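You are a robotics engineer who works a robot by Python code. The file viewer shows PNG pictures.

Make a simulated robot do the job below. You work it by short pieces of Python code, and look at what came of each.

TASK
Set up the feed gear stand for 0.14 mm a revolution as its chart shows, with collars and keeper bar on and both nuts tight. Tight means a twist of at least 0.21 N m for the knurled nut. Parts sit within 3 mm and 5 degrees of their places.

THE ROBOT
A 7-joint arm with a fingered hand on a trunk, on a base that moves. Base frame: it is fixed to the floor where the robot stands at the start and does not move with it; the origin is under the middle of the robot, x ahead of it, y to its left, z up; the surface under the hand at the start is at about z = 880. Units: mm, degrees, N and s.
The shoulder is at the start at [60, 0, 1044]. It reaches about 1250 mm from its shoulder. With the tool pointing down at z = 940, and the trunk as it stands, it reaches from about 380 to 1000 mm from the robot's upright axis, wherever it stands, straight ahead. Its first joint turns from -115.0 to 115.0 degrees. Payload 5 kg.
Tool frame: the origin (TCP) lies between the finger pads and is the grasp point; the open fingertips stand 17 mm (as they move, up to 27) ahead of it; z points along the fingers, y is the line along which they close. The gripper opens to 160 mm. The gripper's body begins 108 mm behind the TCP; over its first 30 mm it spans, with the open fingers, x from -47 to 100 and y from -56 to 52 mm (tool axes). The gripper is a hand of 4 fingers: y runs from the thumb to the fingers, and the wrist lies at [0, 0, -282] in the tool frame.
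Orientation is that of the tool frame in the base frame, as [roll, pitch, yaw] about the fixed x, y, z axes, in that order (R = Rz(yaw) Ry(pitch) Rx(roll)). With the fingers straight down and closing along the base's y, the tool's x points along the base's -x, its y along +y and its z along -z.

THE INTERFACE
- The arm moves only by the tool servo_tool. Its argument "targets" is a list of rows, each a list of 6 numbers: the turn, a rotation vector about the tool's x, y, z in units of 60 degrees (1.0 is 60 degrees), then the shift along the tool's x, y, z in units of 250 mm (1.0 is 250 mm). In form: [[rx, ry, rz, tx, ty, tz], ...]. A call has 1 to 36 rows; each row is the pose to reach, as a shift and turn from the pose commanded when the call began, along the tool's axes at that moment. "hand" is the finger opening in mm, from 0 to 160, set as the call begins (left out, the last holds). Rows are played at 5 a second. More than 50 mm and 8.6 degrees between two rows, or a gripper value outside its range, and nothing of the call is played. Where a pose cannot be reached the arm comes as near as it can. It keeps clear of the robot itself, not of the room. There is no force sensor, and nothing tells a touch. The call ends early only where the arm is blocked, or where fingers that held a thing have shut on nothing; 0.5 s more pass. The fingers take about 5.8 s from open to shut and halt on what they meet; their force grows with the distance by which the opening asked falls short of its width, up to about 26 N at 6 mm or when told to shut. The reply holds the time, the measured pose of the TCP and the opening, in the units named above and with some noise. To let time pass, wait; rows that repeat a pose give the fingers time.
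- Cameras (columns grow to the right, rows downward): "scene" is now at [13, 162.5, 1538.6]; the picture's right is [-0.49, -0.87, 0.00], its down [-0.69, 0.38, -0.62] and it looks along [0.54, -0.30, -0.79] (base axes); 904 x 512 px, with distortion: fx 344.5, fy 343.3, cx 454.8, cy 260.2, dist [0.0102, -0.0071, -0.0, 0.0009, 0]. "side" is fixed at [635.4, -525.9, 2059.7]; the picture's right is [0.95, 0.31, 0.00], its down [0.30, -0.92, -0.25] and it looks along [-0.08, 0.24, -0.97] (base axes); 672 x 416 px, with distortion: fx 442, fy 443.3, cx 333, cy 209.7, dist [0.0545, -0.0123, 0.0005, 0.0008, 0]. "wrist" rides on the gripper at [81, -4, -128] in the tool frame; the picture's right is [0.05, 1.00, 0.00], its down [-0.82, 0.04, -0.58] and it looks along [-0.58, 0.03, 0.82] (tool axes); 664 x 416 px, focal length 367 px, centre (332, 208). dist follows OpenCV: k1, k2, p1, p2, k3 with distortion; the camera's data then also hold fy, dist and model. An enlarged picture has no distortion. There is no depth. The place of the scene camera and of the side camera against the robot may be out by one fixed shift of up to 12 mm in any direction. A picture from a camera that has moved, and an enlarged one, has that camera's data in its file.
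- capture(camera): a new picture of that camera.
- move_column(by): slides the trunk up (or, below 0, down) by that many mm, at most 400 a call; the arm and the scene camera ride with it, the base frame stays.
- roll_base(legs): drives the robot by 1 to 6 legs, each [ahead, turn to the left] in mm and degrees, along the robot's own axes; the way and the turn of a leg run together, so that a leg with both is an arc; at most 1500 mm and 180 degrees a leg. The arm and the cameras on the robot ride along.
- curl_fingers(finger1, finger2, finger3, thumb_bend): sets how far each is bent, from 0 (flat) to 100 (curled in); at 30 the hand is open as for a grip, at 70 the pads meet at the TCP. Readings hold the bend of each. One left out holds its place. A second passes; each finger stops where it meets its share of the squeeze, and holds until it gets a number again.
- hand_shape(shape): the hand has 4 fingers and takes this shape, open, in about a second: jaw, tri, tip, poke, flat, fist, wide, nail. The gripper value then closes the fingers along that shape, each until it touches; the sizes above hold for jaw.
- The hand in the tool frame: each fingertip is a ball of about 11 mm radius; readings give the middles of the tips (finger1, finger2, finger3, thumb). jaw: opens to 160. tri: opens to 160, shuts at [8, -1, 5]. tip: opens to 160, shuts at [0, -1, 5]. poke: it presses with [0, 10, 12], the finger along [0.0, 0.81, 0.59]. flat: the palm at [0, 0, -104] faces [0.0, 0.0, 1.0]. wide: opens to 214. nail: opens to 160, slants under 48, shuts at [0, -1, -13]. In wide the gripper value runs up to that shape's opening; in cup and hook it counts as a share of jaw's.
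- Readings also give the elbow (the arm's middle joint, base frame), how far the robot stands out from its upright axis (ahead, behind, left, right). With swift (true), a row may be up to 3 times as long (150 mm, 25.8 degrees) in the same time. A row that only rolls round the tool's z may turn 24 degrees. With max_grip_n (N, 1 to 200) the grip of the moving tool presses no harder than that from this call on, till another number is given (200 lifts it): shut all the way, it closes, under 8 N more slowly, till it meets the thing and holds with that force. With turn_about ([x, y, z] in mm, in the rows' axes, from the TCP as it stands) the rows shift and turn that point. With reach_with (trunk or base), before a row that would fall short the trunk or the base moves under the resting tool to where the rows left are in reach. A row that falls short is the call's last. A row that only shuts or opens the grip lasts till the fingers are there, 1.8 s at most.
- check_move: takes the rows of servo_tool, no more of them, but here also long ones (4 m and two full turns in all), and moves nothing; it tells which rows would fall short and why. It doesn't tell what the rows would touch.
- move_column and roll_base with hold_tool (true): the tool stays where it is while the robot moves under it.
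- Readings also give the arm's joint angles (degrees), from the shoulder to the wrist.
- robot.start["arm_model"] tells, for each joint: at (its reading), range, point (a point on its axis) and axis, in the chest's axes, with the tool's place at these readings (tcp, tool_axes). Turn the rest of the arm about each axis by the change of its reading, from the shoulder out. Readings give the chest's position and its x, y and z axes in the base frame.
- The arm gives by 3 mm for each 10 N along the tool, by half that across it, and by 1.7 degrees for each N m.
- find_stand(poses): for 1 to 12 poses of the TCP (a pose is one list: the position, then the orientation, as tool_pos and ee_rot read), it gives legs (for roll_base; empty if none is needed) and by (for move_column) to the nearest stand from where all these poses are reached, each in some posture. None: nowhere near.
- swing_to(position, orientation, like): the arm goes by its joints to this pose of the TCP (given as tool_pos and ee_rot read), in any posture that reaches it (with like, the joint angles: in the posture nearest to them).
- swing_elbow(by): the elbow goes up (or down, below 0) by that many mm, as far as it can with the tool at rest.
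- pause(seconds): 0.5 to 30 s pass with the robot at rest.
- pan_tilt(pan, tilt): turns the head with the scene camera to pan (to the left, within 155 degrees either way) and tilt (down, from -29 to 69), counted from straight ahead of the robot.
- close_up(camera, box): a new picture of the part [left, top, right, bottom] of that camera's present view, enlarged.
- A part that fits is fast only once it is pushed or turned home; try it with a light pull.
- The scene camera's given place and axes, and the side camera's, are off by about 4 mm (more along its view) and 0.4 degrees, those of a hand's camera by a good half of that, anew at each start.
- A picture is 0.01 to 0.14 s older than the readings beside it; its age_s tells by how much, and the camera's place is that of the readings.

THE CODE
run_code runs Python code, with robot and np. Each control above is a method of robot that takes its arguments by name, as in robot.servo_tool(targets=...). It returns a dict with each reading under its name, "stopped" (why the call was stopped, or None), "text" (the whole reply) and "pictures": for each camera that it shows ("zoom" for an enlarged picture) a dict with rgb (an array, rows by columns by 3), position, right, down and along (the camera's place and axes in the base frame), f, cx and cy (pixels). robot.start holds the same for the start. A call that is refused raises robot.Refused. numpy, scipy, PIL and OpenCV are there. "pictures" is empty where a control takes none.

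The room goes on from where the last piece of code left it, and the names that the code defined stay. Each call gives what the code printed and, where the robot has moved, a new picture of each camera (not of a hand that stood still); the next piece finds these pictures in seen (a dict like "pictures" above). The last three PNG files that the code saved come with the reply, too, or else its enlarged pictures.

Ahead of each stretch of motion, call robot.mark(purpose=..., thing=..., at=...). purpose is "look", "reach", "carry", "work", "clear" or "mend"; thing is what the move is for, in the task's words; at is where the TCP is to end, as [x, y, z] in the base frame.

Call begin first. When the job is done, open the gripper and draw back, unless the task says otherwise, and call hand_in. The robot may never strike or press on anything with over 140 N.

Request:
begin()

```text
The code runs in /workdir/runs/start0.
time: 0.0
tool_pos: [733.8, -38.6, 1209.2]
ee_rot: [-180.0, 0.0, -179.9]
finger_gap: 160.0
shape: jaw
bend: [30.0, 30.0, 30.0, 30.0]
fingertips: [[30.6, 90.6, 7.4], [-0.4, 89.2, 6.7], [-30.6, 90.1, 7.3], [0.0, -92.5, 3.7]]
joint angles: [13.2, 20.3, 14.0, 76.5, -4.9, 83.7, -89.5]
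elbow: [268.5, -38.4, 1499.9]
trunk travel left (down, up): [-399.0, 591.0]
robot x, y, heading: [-3.2, 1.3, 0.0]
stands out: [783.0, 310.0, 350.0, 350.0]
chest position: [-0.9, 0.5, 1045.0]
chest axes: [[1.0, 0.0, -0.0001], [0.0, 1.0, 0.0], [0.0001, 0.0, 1.0]]
head pan, tilt: [-29.2, 51.8]
at 0 s; pictures: scene, wrist, side
```

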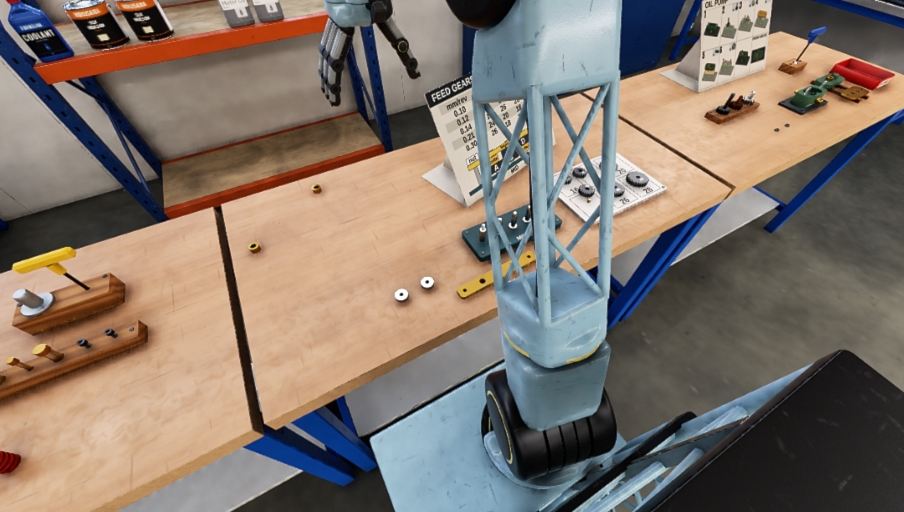

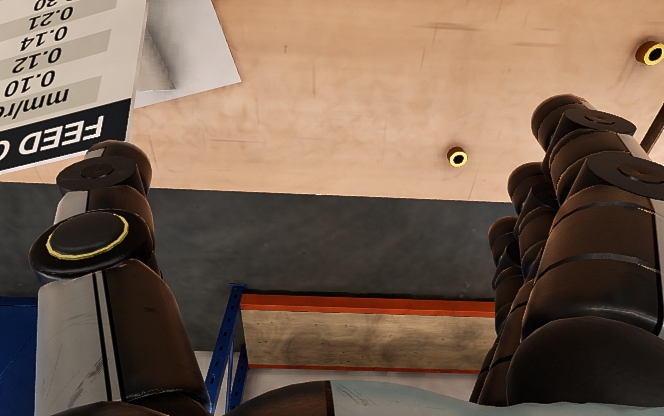

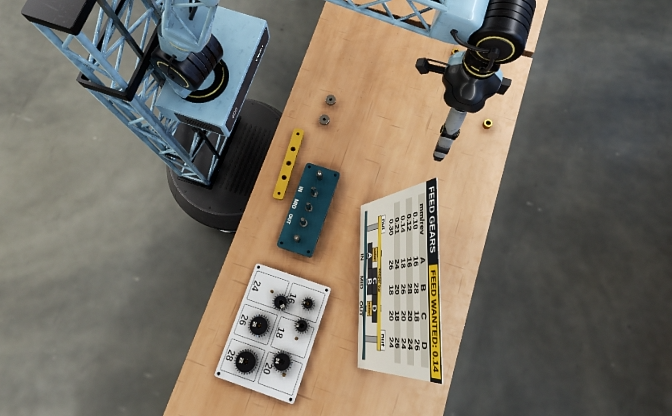

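```python
from PIL import Image
import json
def save(p,name): Image.fromarray(p['rgb']).save(name)
r=robot.close_up(camera='side',box=[340,170,470,390]); z1=r['pictures']['zoom']; print(r['text']); print({k:v for k,v in z1.items() if k!='rgb'}, z1['rgb'].shape)
Image.fromarray(np.rot90(z1['rgb'])).save('chart.png')
r=robot.close_up(camera='side',box=[250,150,370,265]); z2=r['pictures']['zoom']; save(z2,'stand.png')
r=robot.close_up(camera='side',box=[200,255,350,410]); z3=r['pictures']['zoom']; save(z3,'tray.png')
print(robot.start.keys()); print(robot.start['arm_model'])
```

```text
1.91 times; it has an f, cx and cy of its own
{'position': array([ 635.4, -525.9, 2059.7]), 'right': array([0.9498, 0.3129, 0.    ]), 'down': array([ 0.303 , -0.9196, -0.2501]), 'along': array([-0.0783,  0.2376, -0.9682]), 'f': 844.7, 'cx': 199.2, 'cy': 75.5, 'age_s': 0.104} (416, 672, 3)
dict_keys(['stopped', 'text', 'time', 'tool_pos', 'ee_rot', 'finger_gap', 'shape', 'bend', 'fingertips', 'joint angles', 'elbow', 'trunk travel left (down, up)', 'robot x, y, heading', 'stands out', 'chest position', 'chest axes', 'head pan, tilt', 'pictures', 'arm_model'])
{'at': [13.2, 20.31, 13.98, 76.53, -4.86, 83.74, -89.52], 'range': [[-112.0, 112.0], [-18.0, 155.0], [-147.0, 147.0], [2.0, 147.0], [-164.0, 164.0], [-115.0, 115.0], [-172.0, 172.0]], 'point': [[59.9, 0.0, -99.9], [59.9, 0.0, 0.1], [110.5, -11.9, 140.5], [269.3, -38.4, 453.7], [420.6, -40.8, 480.4], [732.0, -38.3, 446.2], [732.0, -38.3, 376.2]], 'axis': [[0.0001, 0.0, -1.0], [0.2283, 0.9736, 0.0001], [0.3379, -0.0793, 0.9378], [0.001, 0.9965, 0.0839], [0.994, 0.0082, -0.109], [-0.0083, 1.0, -0.0004], [0.0001, -0.0004, -1.0]], 'slides': [False, False, False, False, False, False, False], 'tcp': [732.0, -38.4, 164.5], 'tool_axes': [[-1.0,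 0.0, -0.0001], [0.0, 1.0, -0.0004], [0.0001, -0.0004, -1.0]]}
at 0 s; pictures: chart.png, stand.png, tray.png
```

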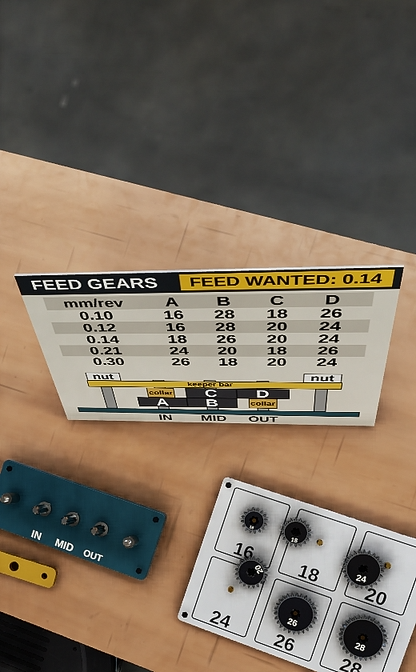

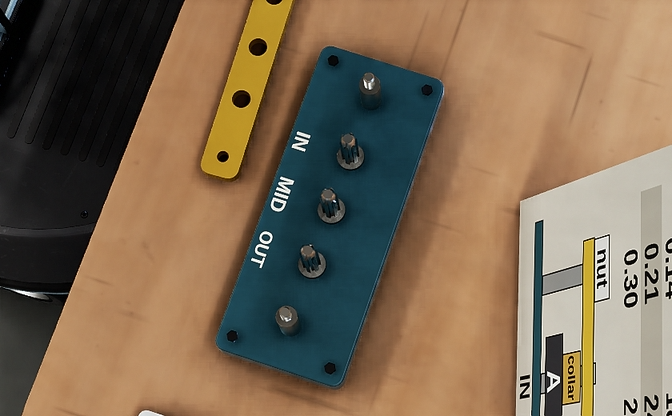

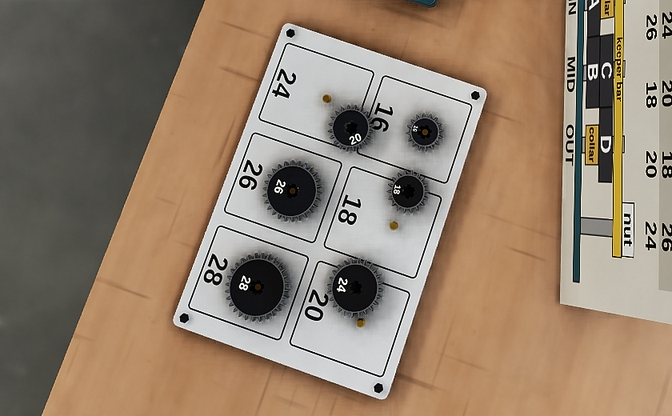

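```python
def zoom(cam,box,name=None,rot=0,scale=1):
    r=robot.close_up(camera=cam,box=box); z=r['pictures']['zoom']
    if name:
        im=Image.fromarray(np.rot90(z['rgb'],rot))
        if scale!=1: im=im.resize((int(im.width*scale),int(im.height*scale)),Image.LANCZOS)
        im.save(name)
    return z
za=zoom('side',[340,195,410,285]); zb=zoom('side',[340,275,410,365])
im=np.concatenate([np.rot90(za['rgb'])[100:520],np.rot90(zb['rgb'])[100:520]],1)
Image.fromarray(im).resize((im.shape[1]*2,im.shape[0]*2),Image.LANCZOS).save('chart.png')
zg1=zoom('side',[230,278,342,347],'g1.png',scale=2)
zg2=zoom('side',[215,315,327,384],'g2.png',scale=2)
```

```text
at 0 s; pictures: chart.png, g1.png, g2.png
```

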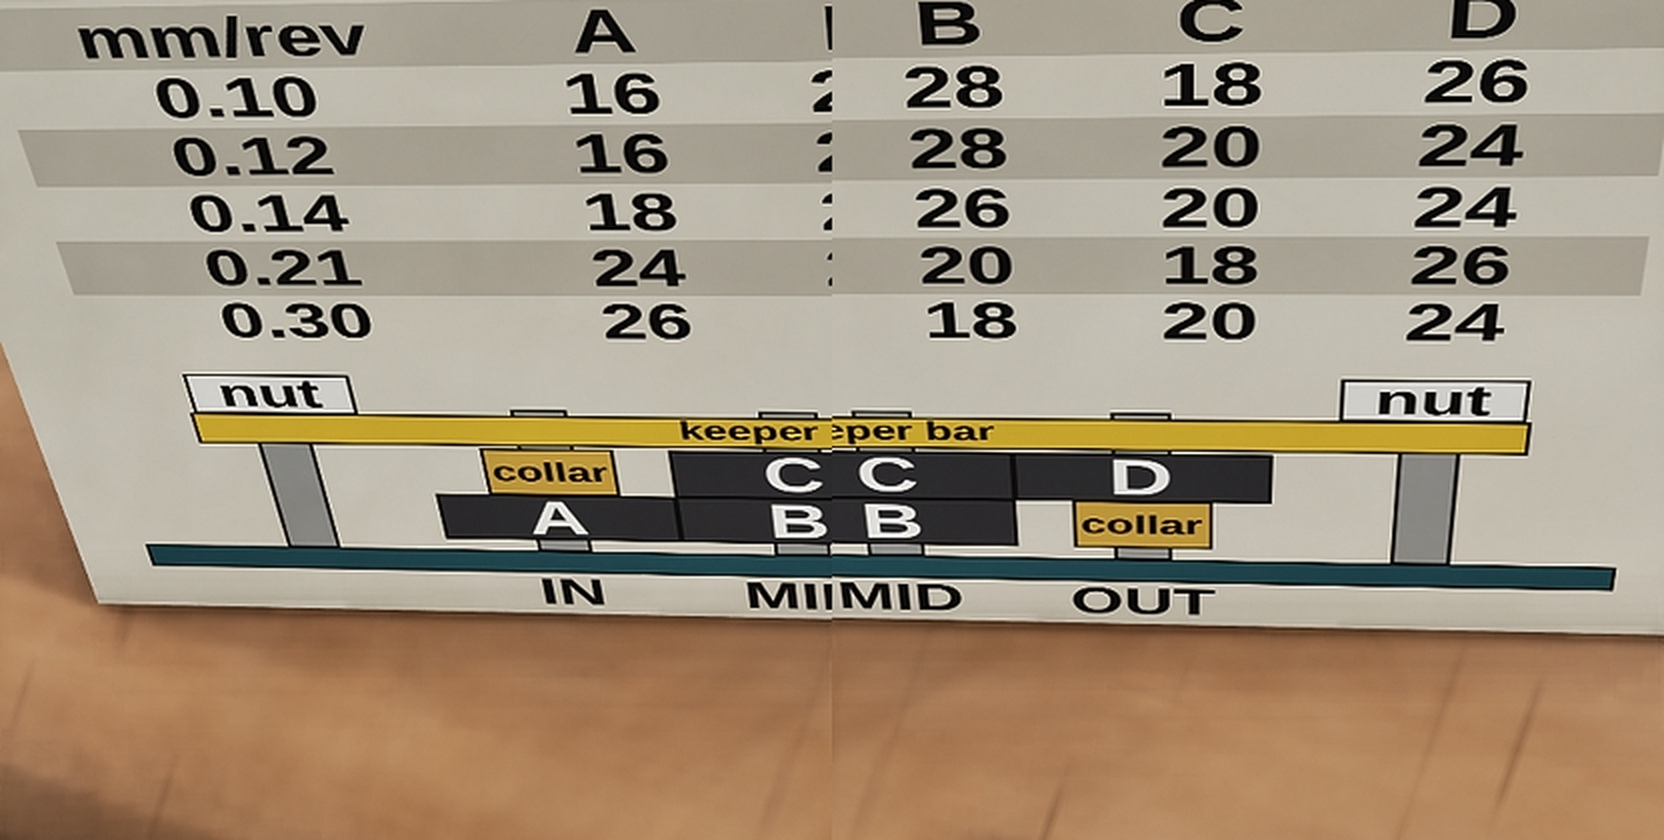

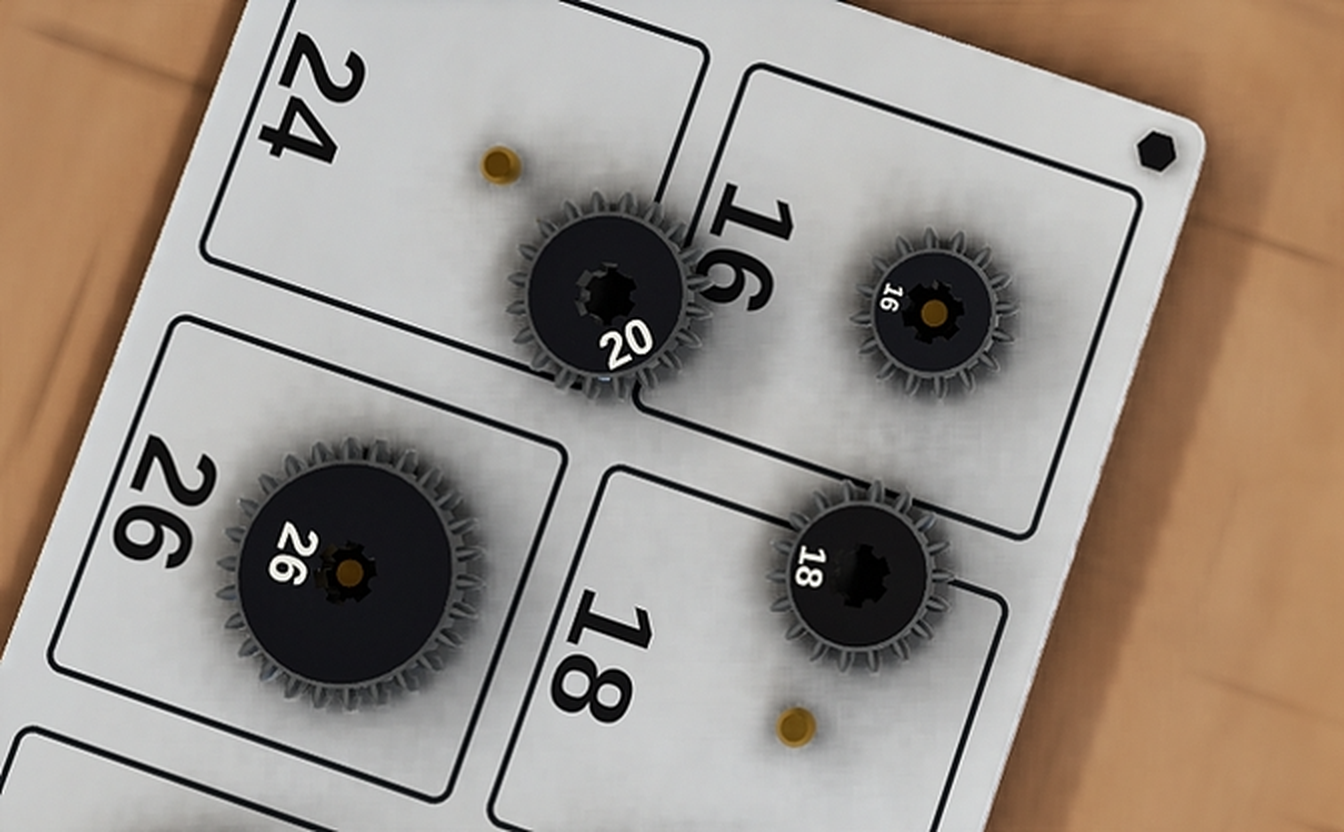

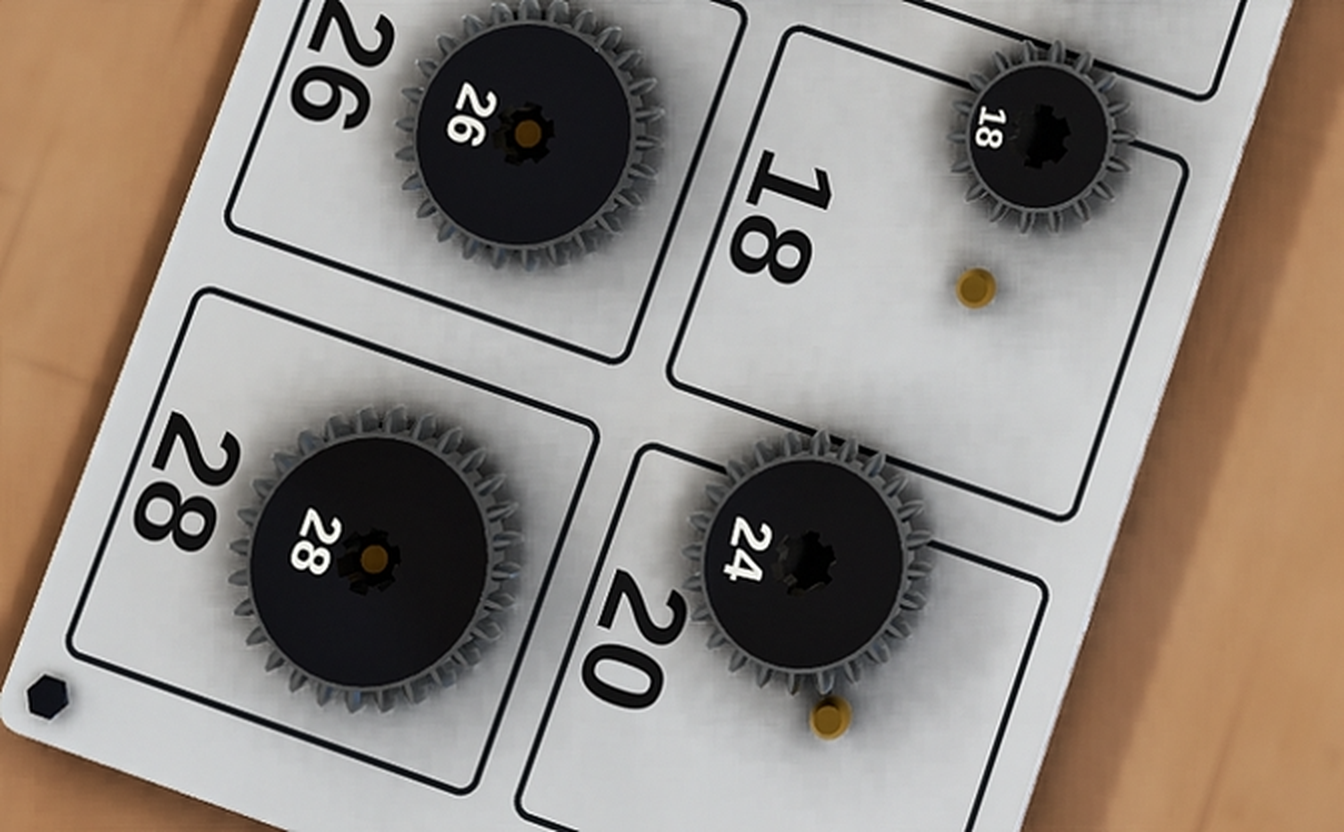

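```python
zs1=zoom('side',[255,155,367,224],'s1.png',scale=2)
zs2=zoom('side',[250,190,362,259],'s2.png',scale=2)
zs3=zoom('side',[260,88,372,157],'s3.png',scale=2)
```

```text
at 0 s; pictures: s1.png, s2.png, s3.png
```

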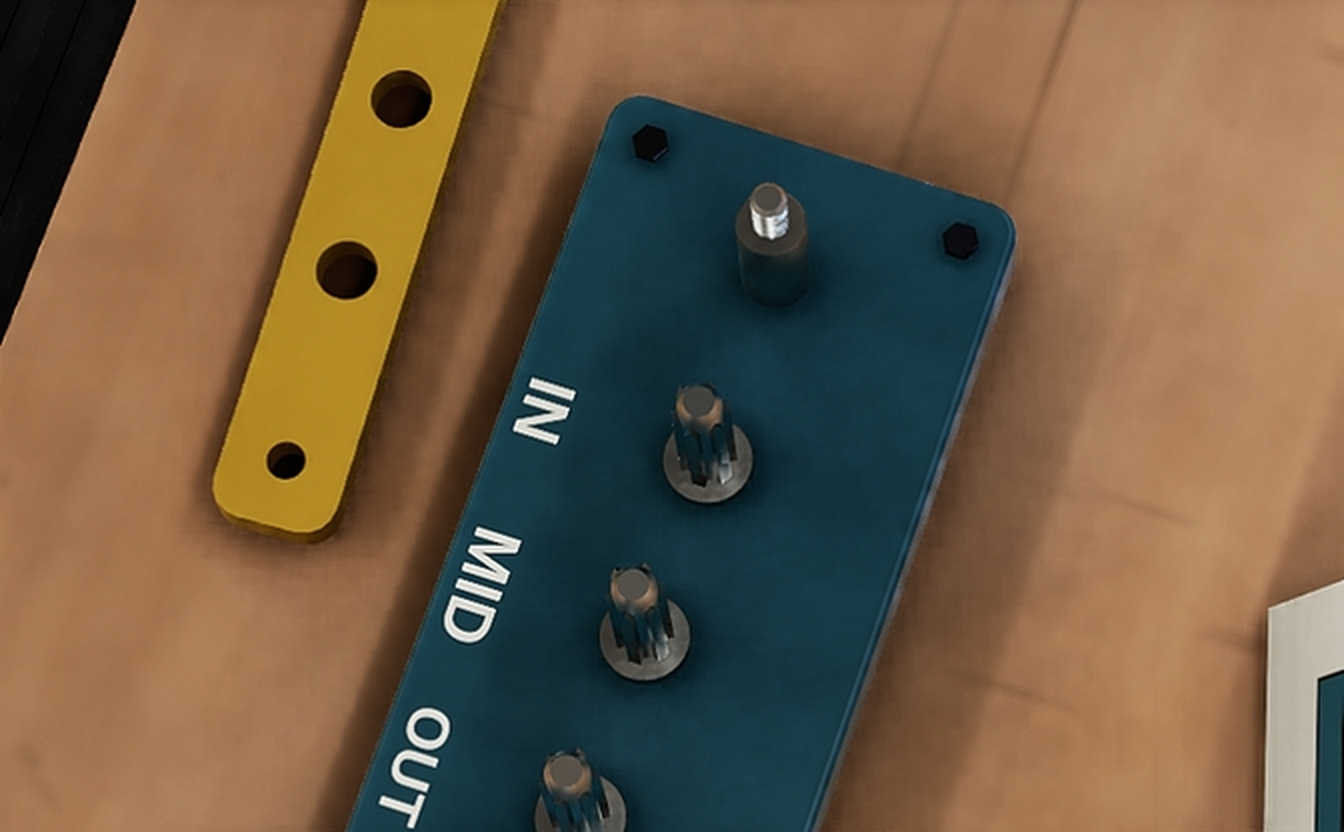

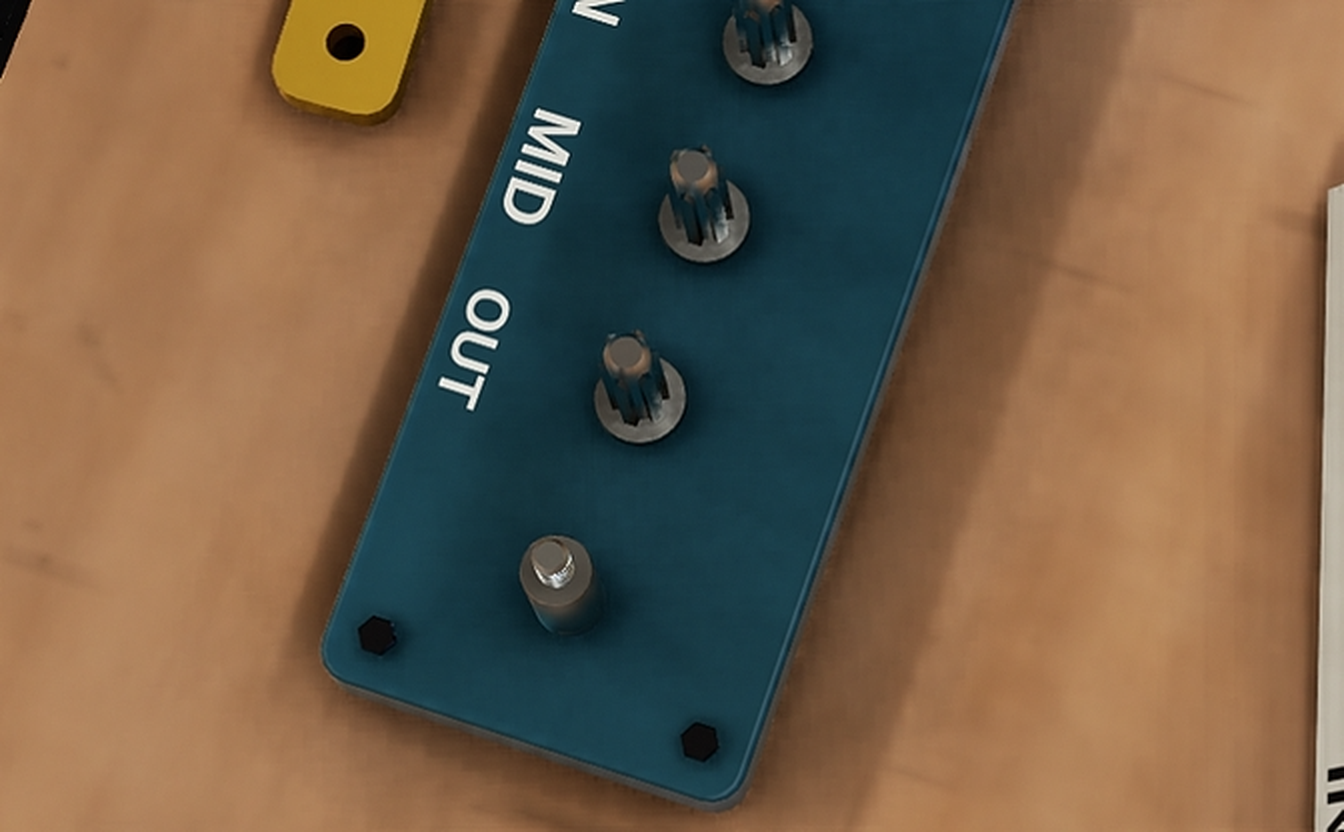

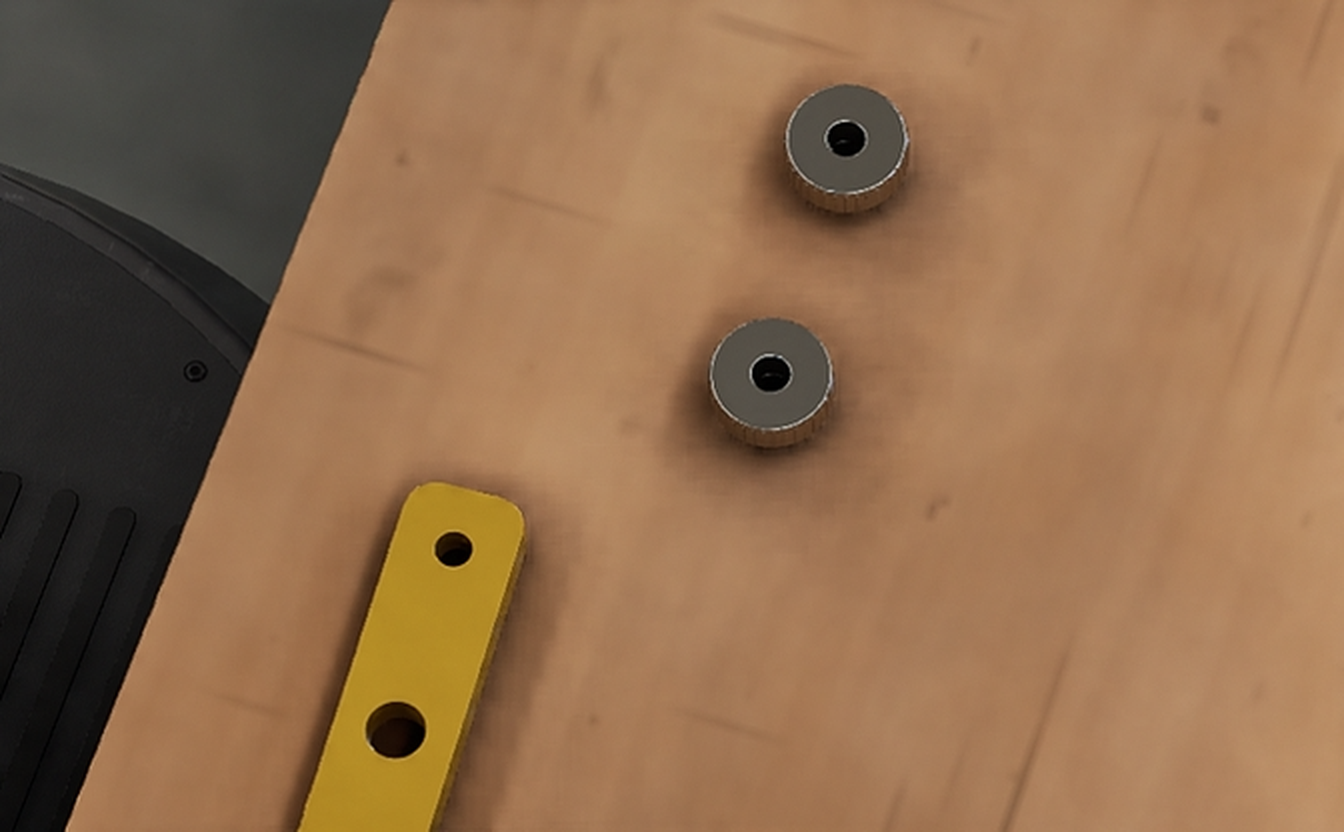

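```python
zc1=zoom('scene',[440,185,590,270],'c1.png',scale=2)
zc2=zoom('scene',[380,235,530,320],'c2.png',scale=2)
zc3=zoom('scene',[215,175,365,260],'c3.png',scale=2)
```

```text
at 0 s; pictures: c1.png, c2.png, c3.png
```

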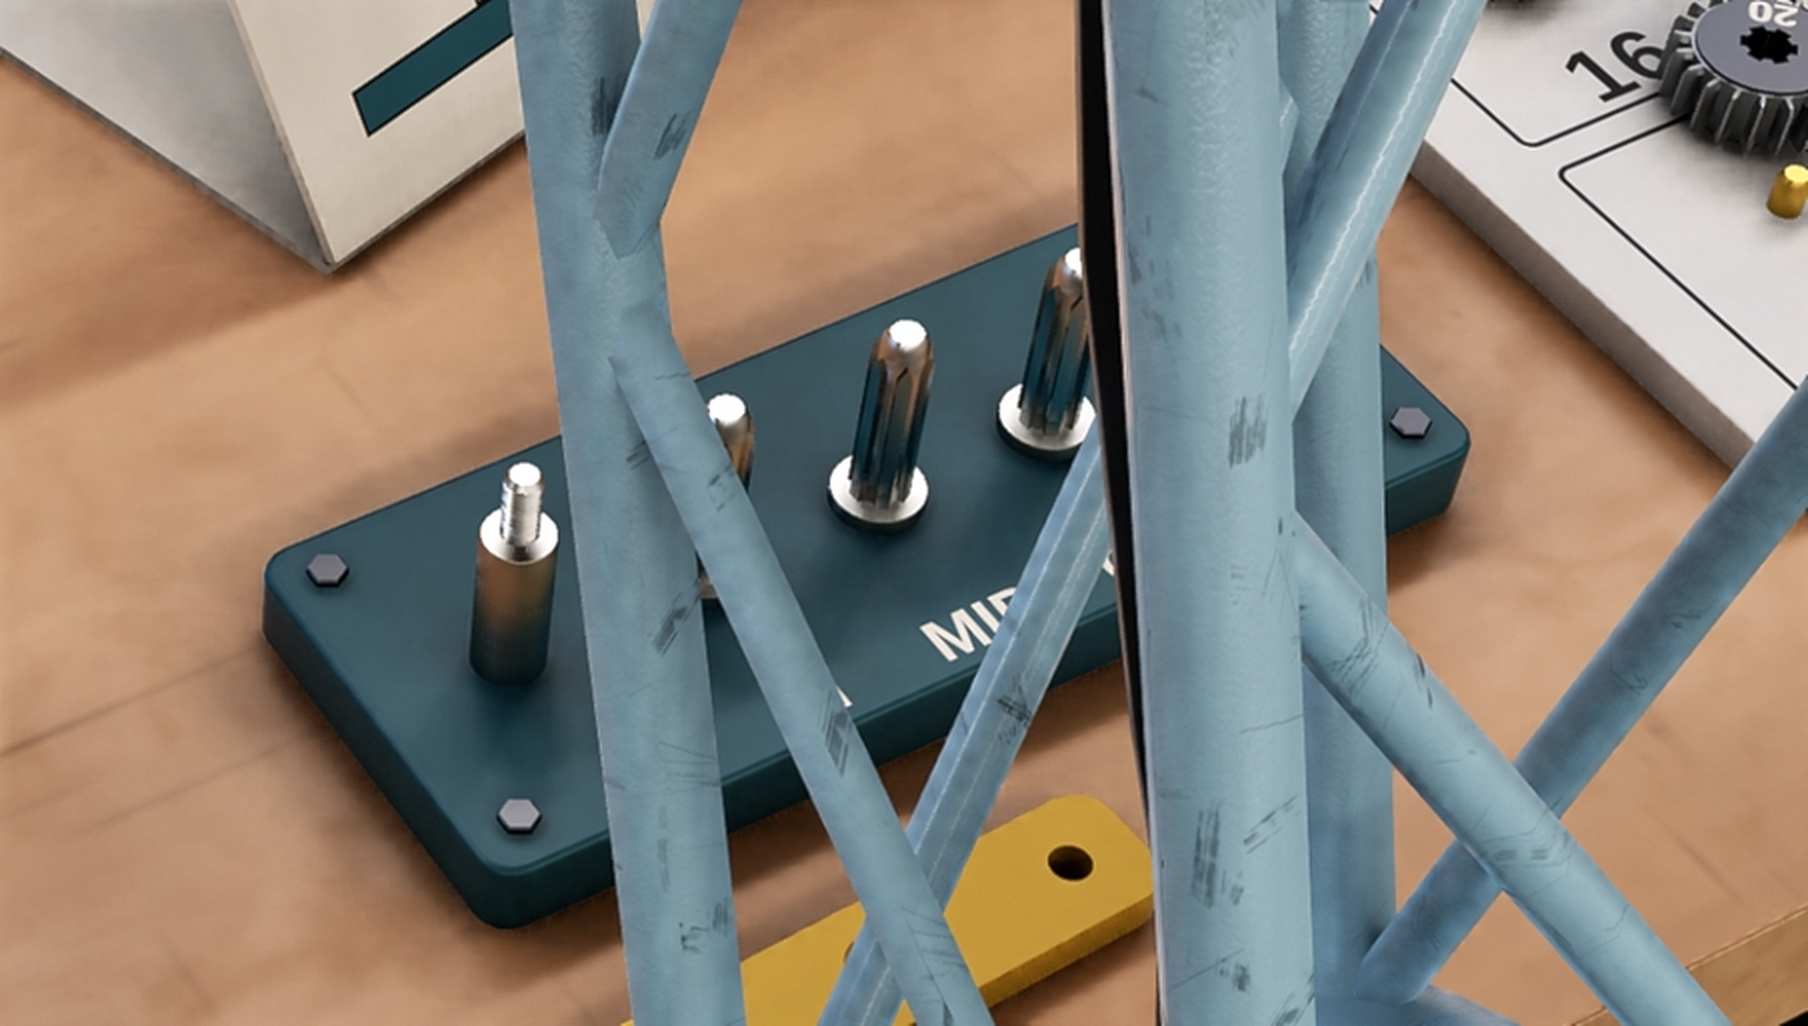

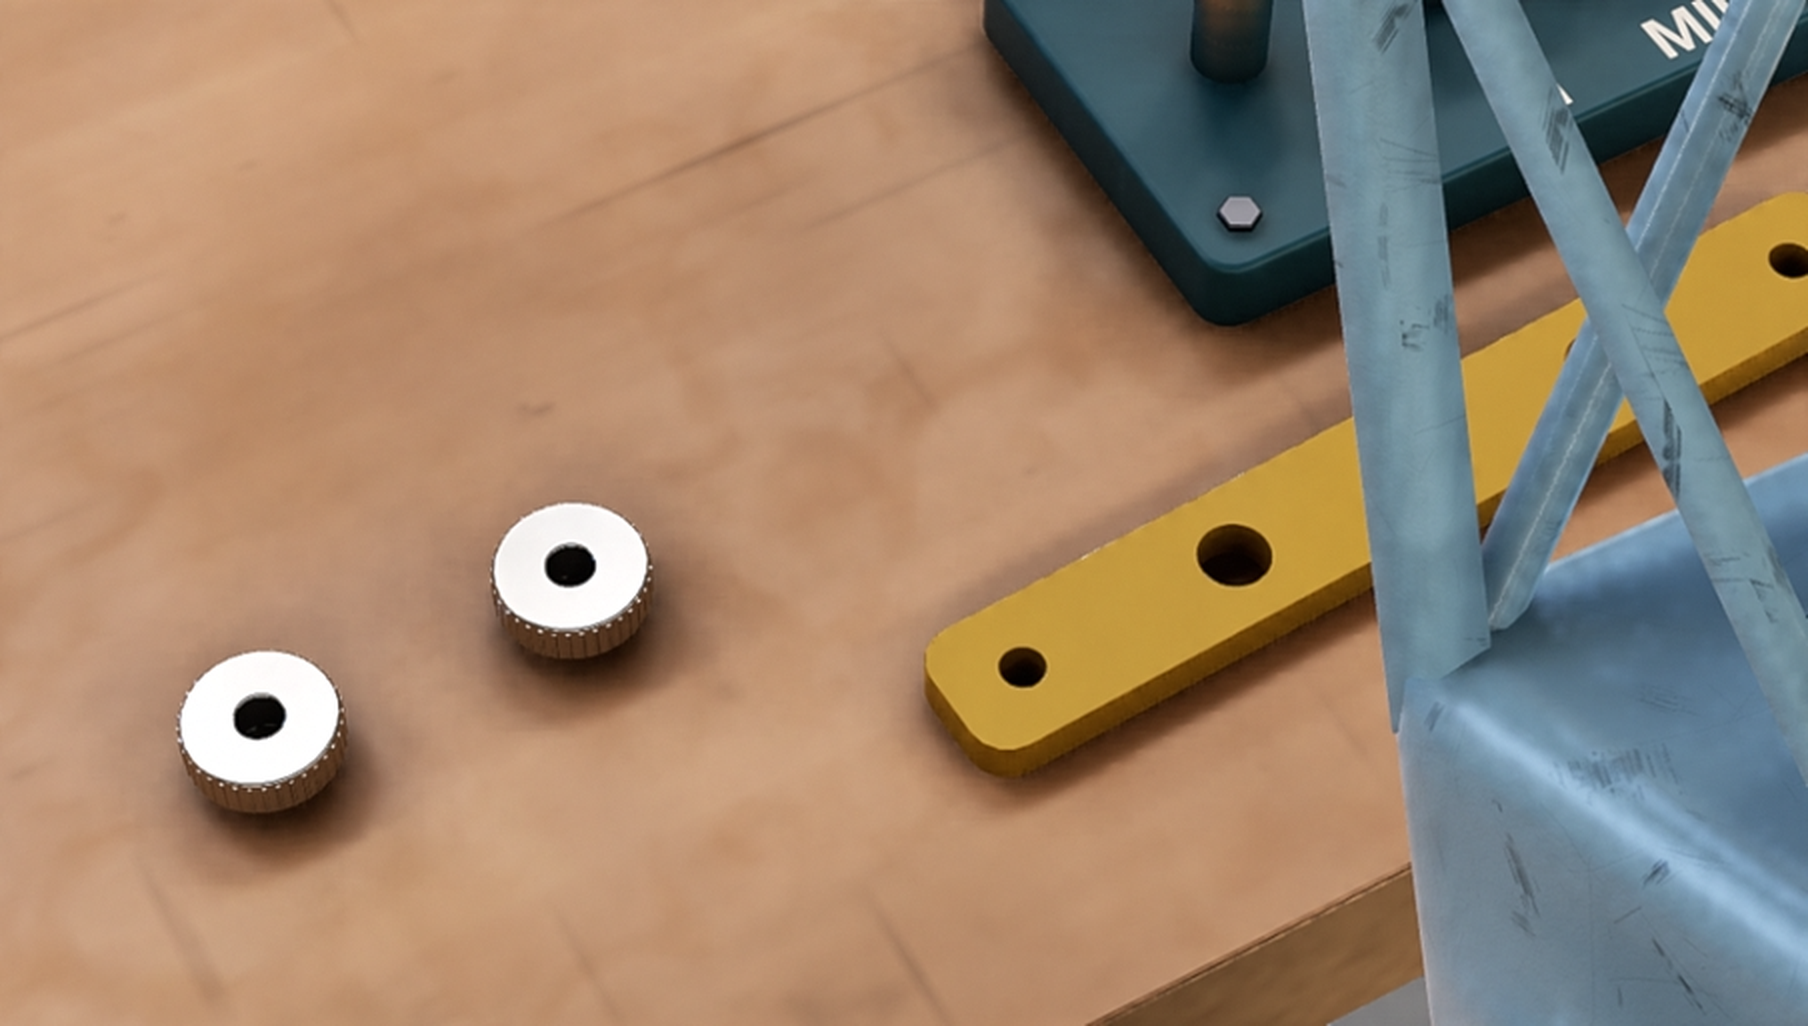

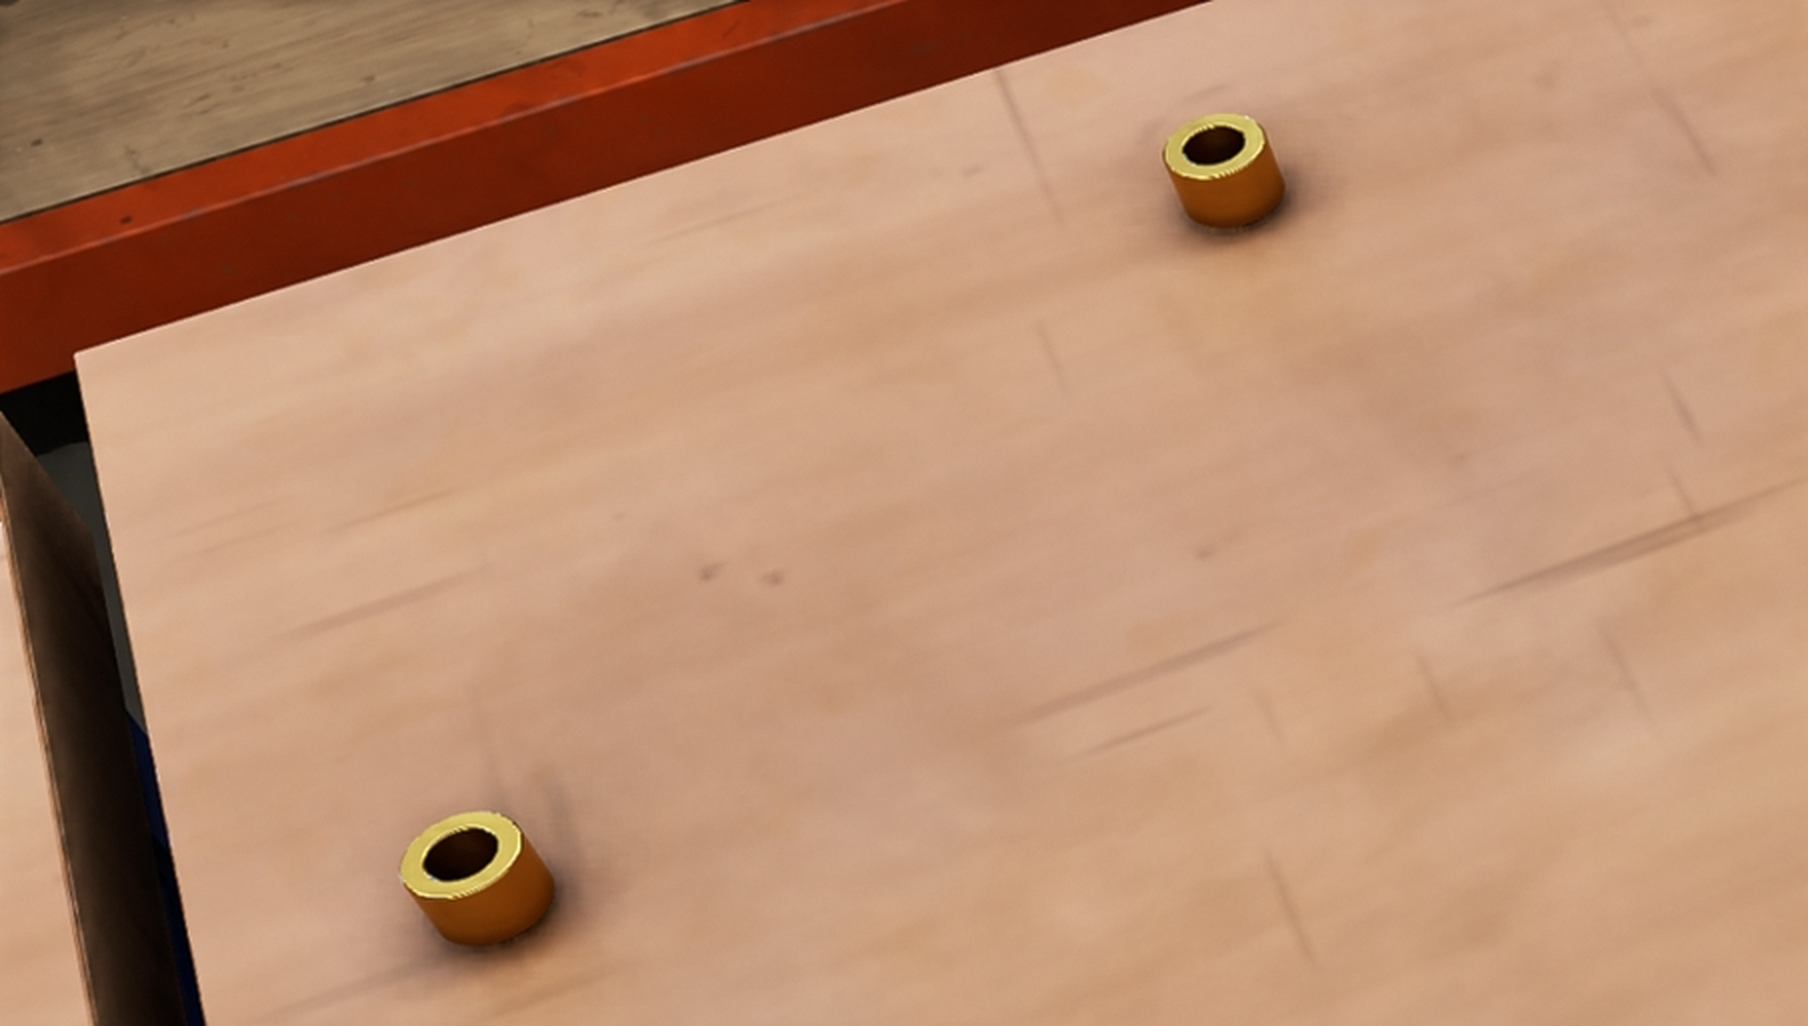

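```python
from scipy.spatial.transform import Rotation as Rot
from scipy.optimize import least_squares
import cv2
np.set_printoptions(precision=2,suppress=True,linewidth=150)
def ray(z,u,v,s=1):
    u=u/s; v=v/s
    d=np.array(z['along'])+np.array(z['right'])*(u-z['cx'])/z['f']+np.array(z['down'])*(v-z['cy'])/z['f']
    return np.array(z['position'],float),d/np.linalg.norm(d)
def onz(z,u,v,h,s=1):
    o,d=ray(z,u,v,s); return o+d*(h-o[2])/d[2]
def tri(rays):
    A=np.zeros((3,3));b=np.zeros(3)
    for o,d in rays:
        M=np.eye(3)-np.outer(d,d);A+=M;b+=M@o
    p=np.linalg.solve(A,b)
    return p,[float(np.linalg.norm(np.cross(p-o,d)).round(2)) for o,d in rays]
def proj(z,P,s=1):
    q=np.array(P,float)-np.array(z['position'])
    w=q@np.array(z['along'])
    return np.stack([(q@np.array(z['right']))/w*z['f']+z['cx'],(q@np.array(z['down']))/w*z['f']+z['cy']],-1)*s
pairs={'bolt_nearIN':((zs1,650,143),(zc1,519,815)),
'bolt_farIN':((zs1,960,240),(zc1,327,569)),
'bolt_nearOUT':((zs2,376,635),(zc1,1410,421)),
'post1top':((zs1,768,198),(zc1,524,474)),
'INtop':((zs1,698,402),(zc1,726,408)),
'MIDtop':((zs1,633,584),(zc1,907,333)),
'barh_end':((zs1,286,460),(zc1,1070,862)),
'barh_0':((zs3,453,549),(zc2,1022,667)),
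'barh_1':((zs3,396,730),(zc2,1234,555)),
'nut1':((zs3,771,373),(zc2,570,565)),
'nut2':((zs3,846,138),(zc2,260,716)),
'g20':((zg1,605,293),(zc1,1768,44)),
'peg24':((zg1,498,164),(zc1,1795,176)),
'post1sh':((zs1,771,222),(zc1,519,535)),
'MIDflange':((zs1,645,637),(zc1,878,490)),
}
for k,(a,b) in pairs.items():
    print(k,*tri([ray(*a,2),ray(*b,2)]))
zw0=zoom('wrist',[402,123,513,192],'w0.png',scale=2)
zw1=zoom('wrist',[553,20,664,89],'w1.png',scale=2)
zs4=zoom('side',[420,70,532,139],'s4.png',scale=2)
print({k:v for k,v in zw0.items() if k!='rgb'})
print({k:v for k,v in robot.start['pictures']['wrist'].items() if k!='rgb'})
print({k:v for k,v in robot.start['pictures']['scene'].items() if k!='rgb'})
```

```text
bolt_nearIN [ 438.92 -148.92  903.92] [3.19, 3.19]
bolt_farIN [ 514.33 -149.16  904.41] [3.1, 3.1]
bolt_nearOUT [ 437.97 -373.08  904.83] [3.45, 3.45]
post1top [ 476.59 -169.94  956.06] [3.03, 3.03]
INtop [ 476.34 -217.61  951.08] [3.06, 3.06]
MIDtop [ 476.14 -261.14  951.39] [3.28, 3.28]
barh_end [ 382.45 -244.    892.63] [3.45, 3.45]
barh_0 [373.73 -61.35 891.92] [3.05, 3.05]
barh_1 [ 376.08 -109.03  891.94] [3.22, 3.22]
nut1 [432.08   3.01 896.96] [3.03, 3.03]
nut2 [429.75  67.34 896.83] [2.98, 2.98]
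g20 [ 488.44 -517.37  911.93] [3.77, 3.77]
peg24 [ 456.53 -499.    904.73] [3.78, 3.78]
post1sh [ 476.46 -169.74  939.1 ] [3.25, 3.25]
MIDflange [ 476.15 -261.11  905.89] [3.46, 3.46]
{'position': array([ 650.8,  -41.3, 1337. ]), 'right': array([-0.05,  1.  , -0.  ]), 'down': array([0.82, 0.04, 0.58]), 'along': array([ 0.58,  0.03, -0.82]), 'f': 2196.0, 'cx': -418.7, 'cy': 510.1, 'age_s': 0.097}
{'position': array([ 650.8,  -41.3, 1337. ]), 'right': array([-0.05,  1.  , -0.  ]), 'down': array([0.82, 0.04, 0.58]), 'along': array([ 0.58,  0.03, -0.82]), 'f': 367.1, 'cx': 332.0, 'cy': 208.0, 'age_s': 0.097}
{'position': array([  13. ,  162.5, 1538.6]), 'right': array([-0.49, -0.87,  0.  ]), 'down': array([-0.69,  0.38, -0.62]), 'along': array([ 0.54, -0.3 , -0.79]), 'f': 344.5, 'cx': 454.8, 'cy': 260.2, 'fy': 343.3, 'dist': array([ 0.01, -0.01, -0.  ,  0.  ,  0.  ]), 'model': 'radial', 'age_s': 0.102}
at 0 s; pictures: w0.png, w1.png, s4.png
```

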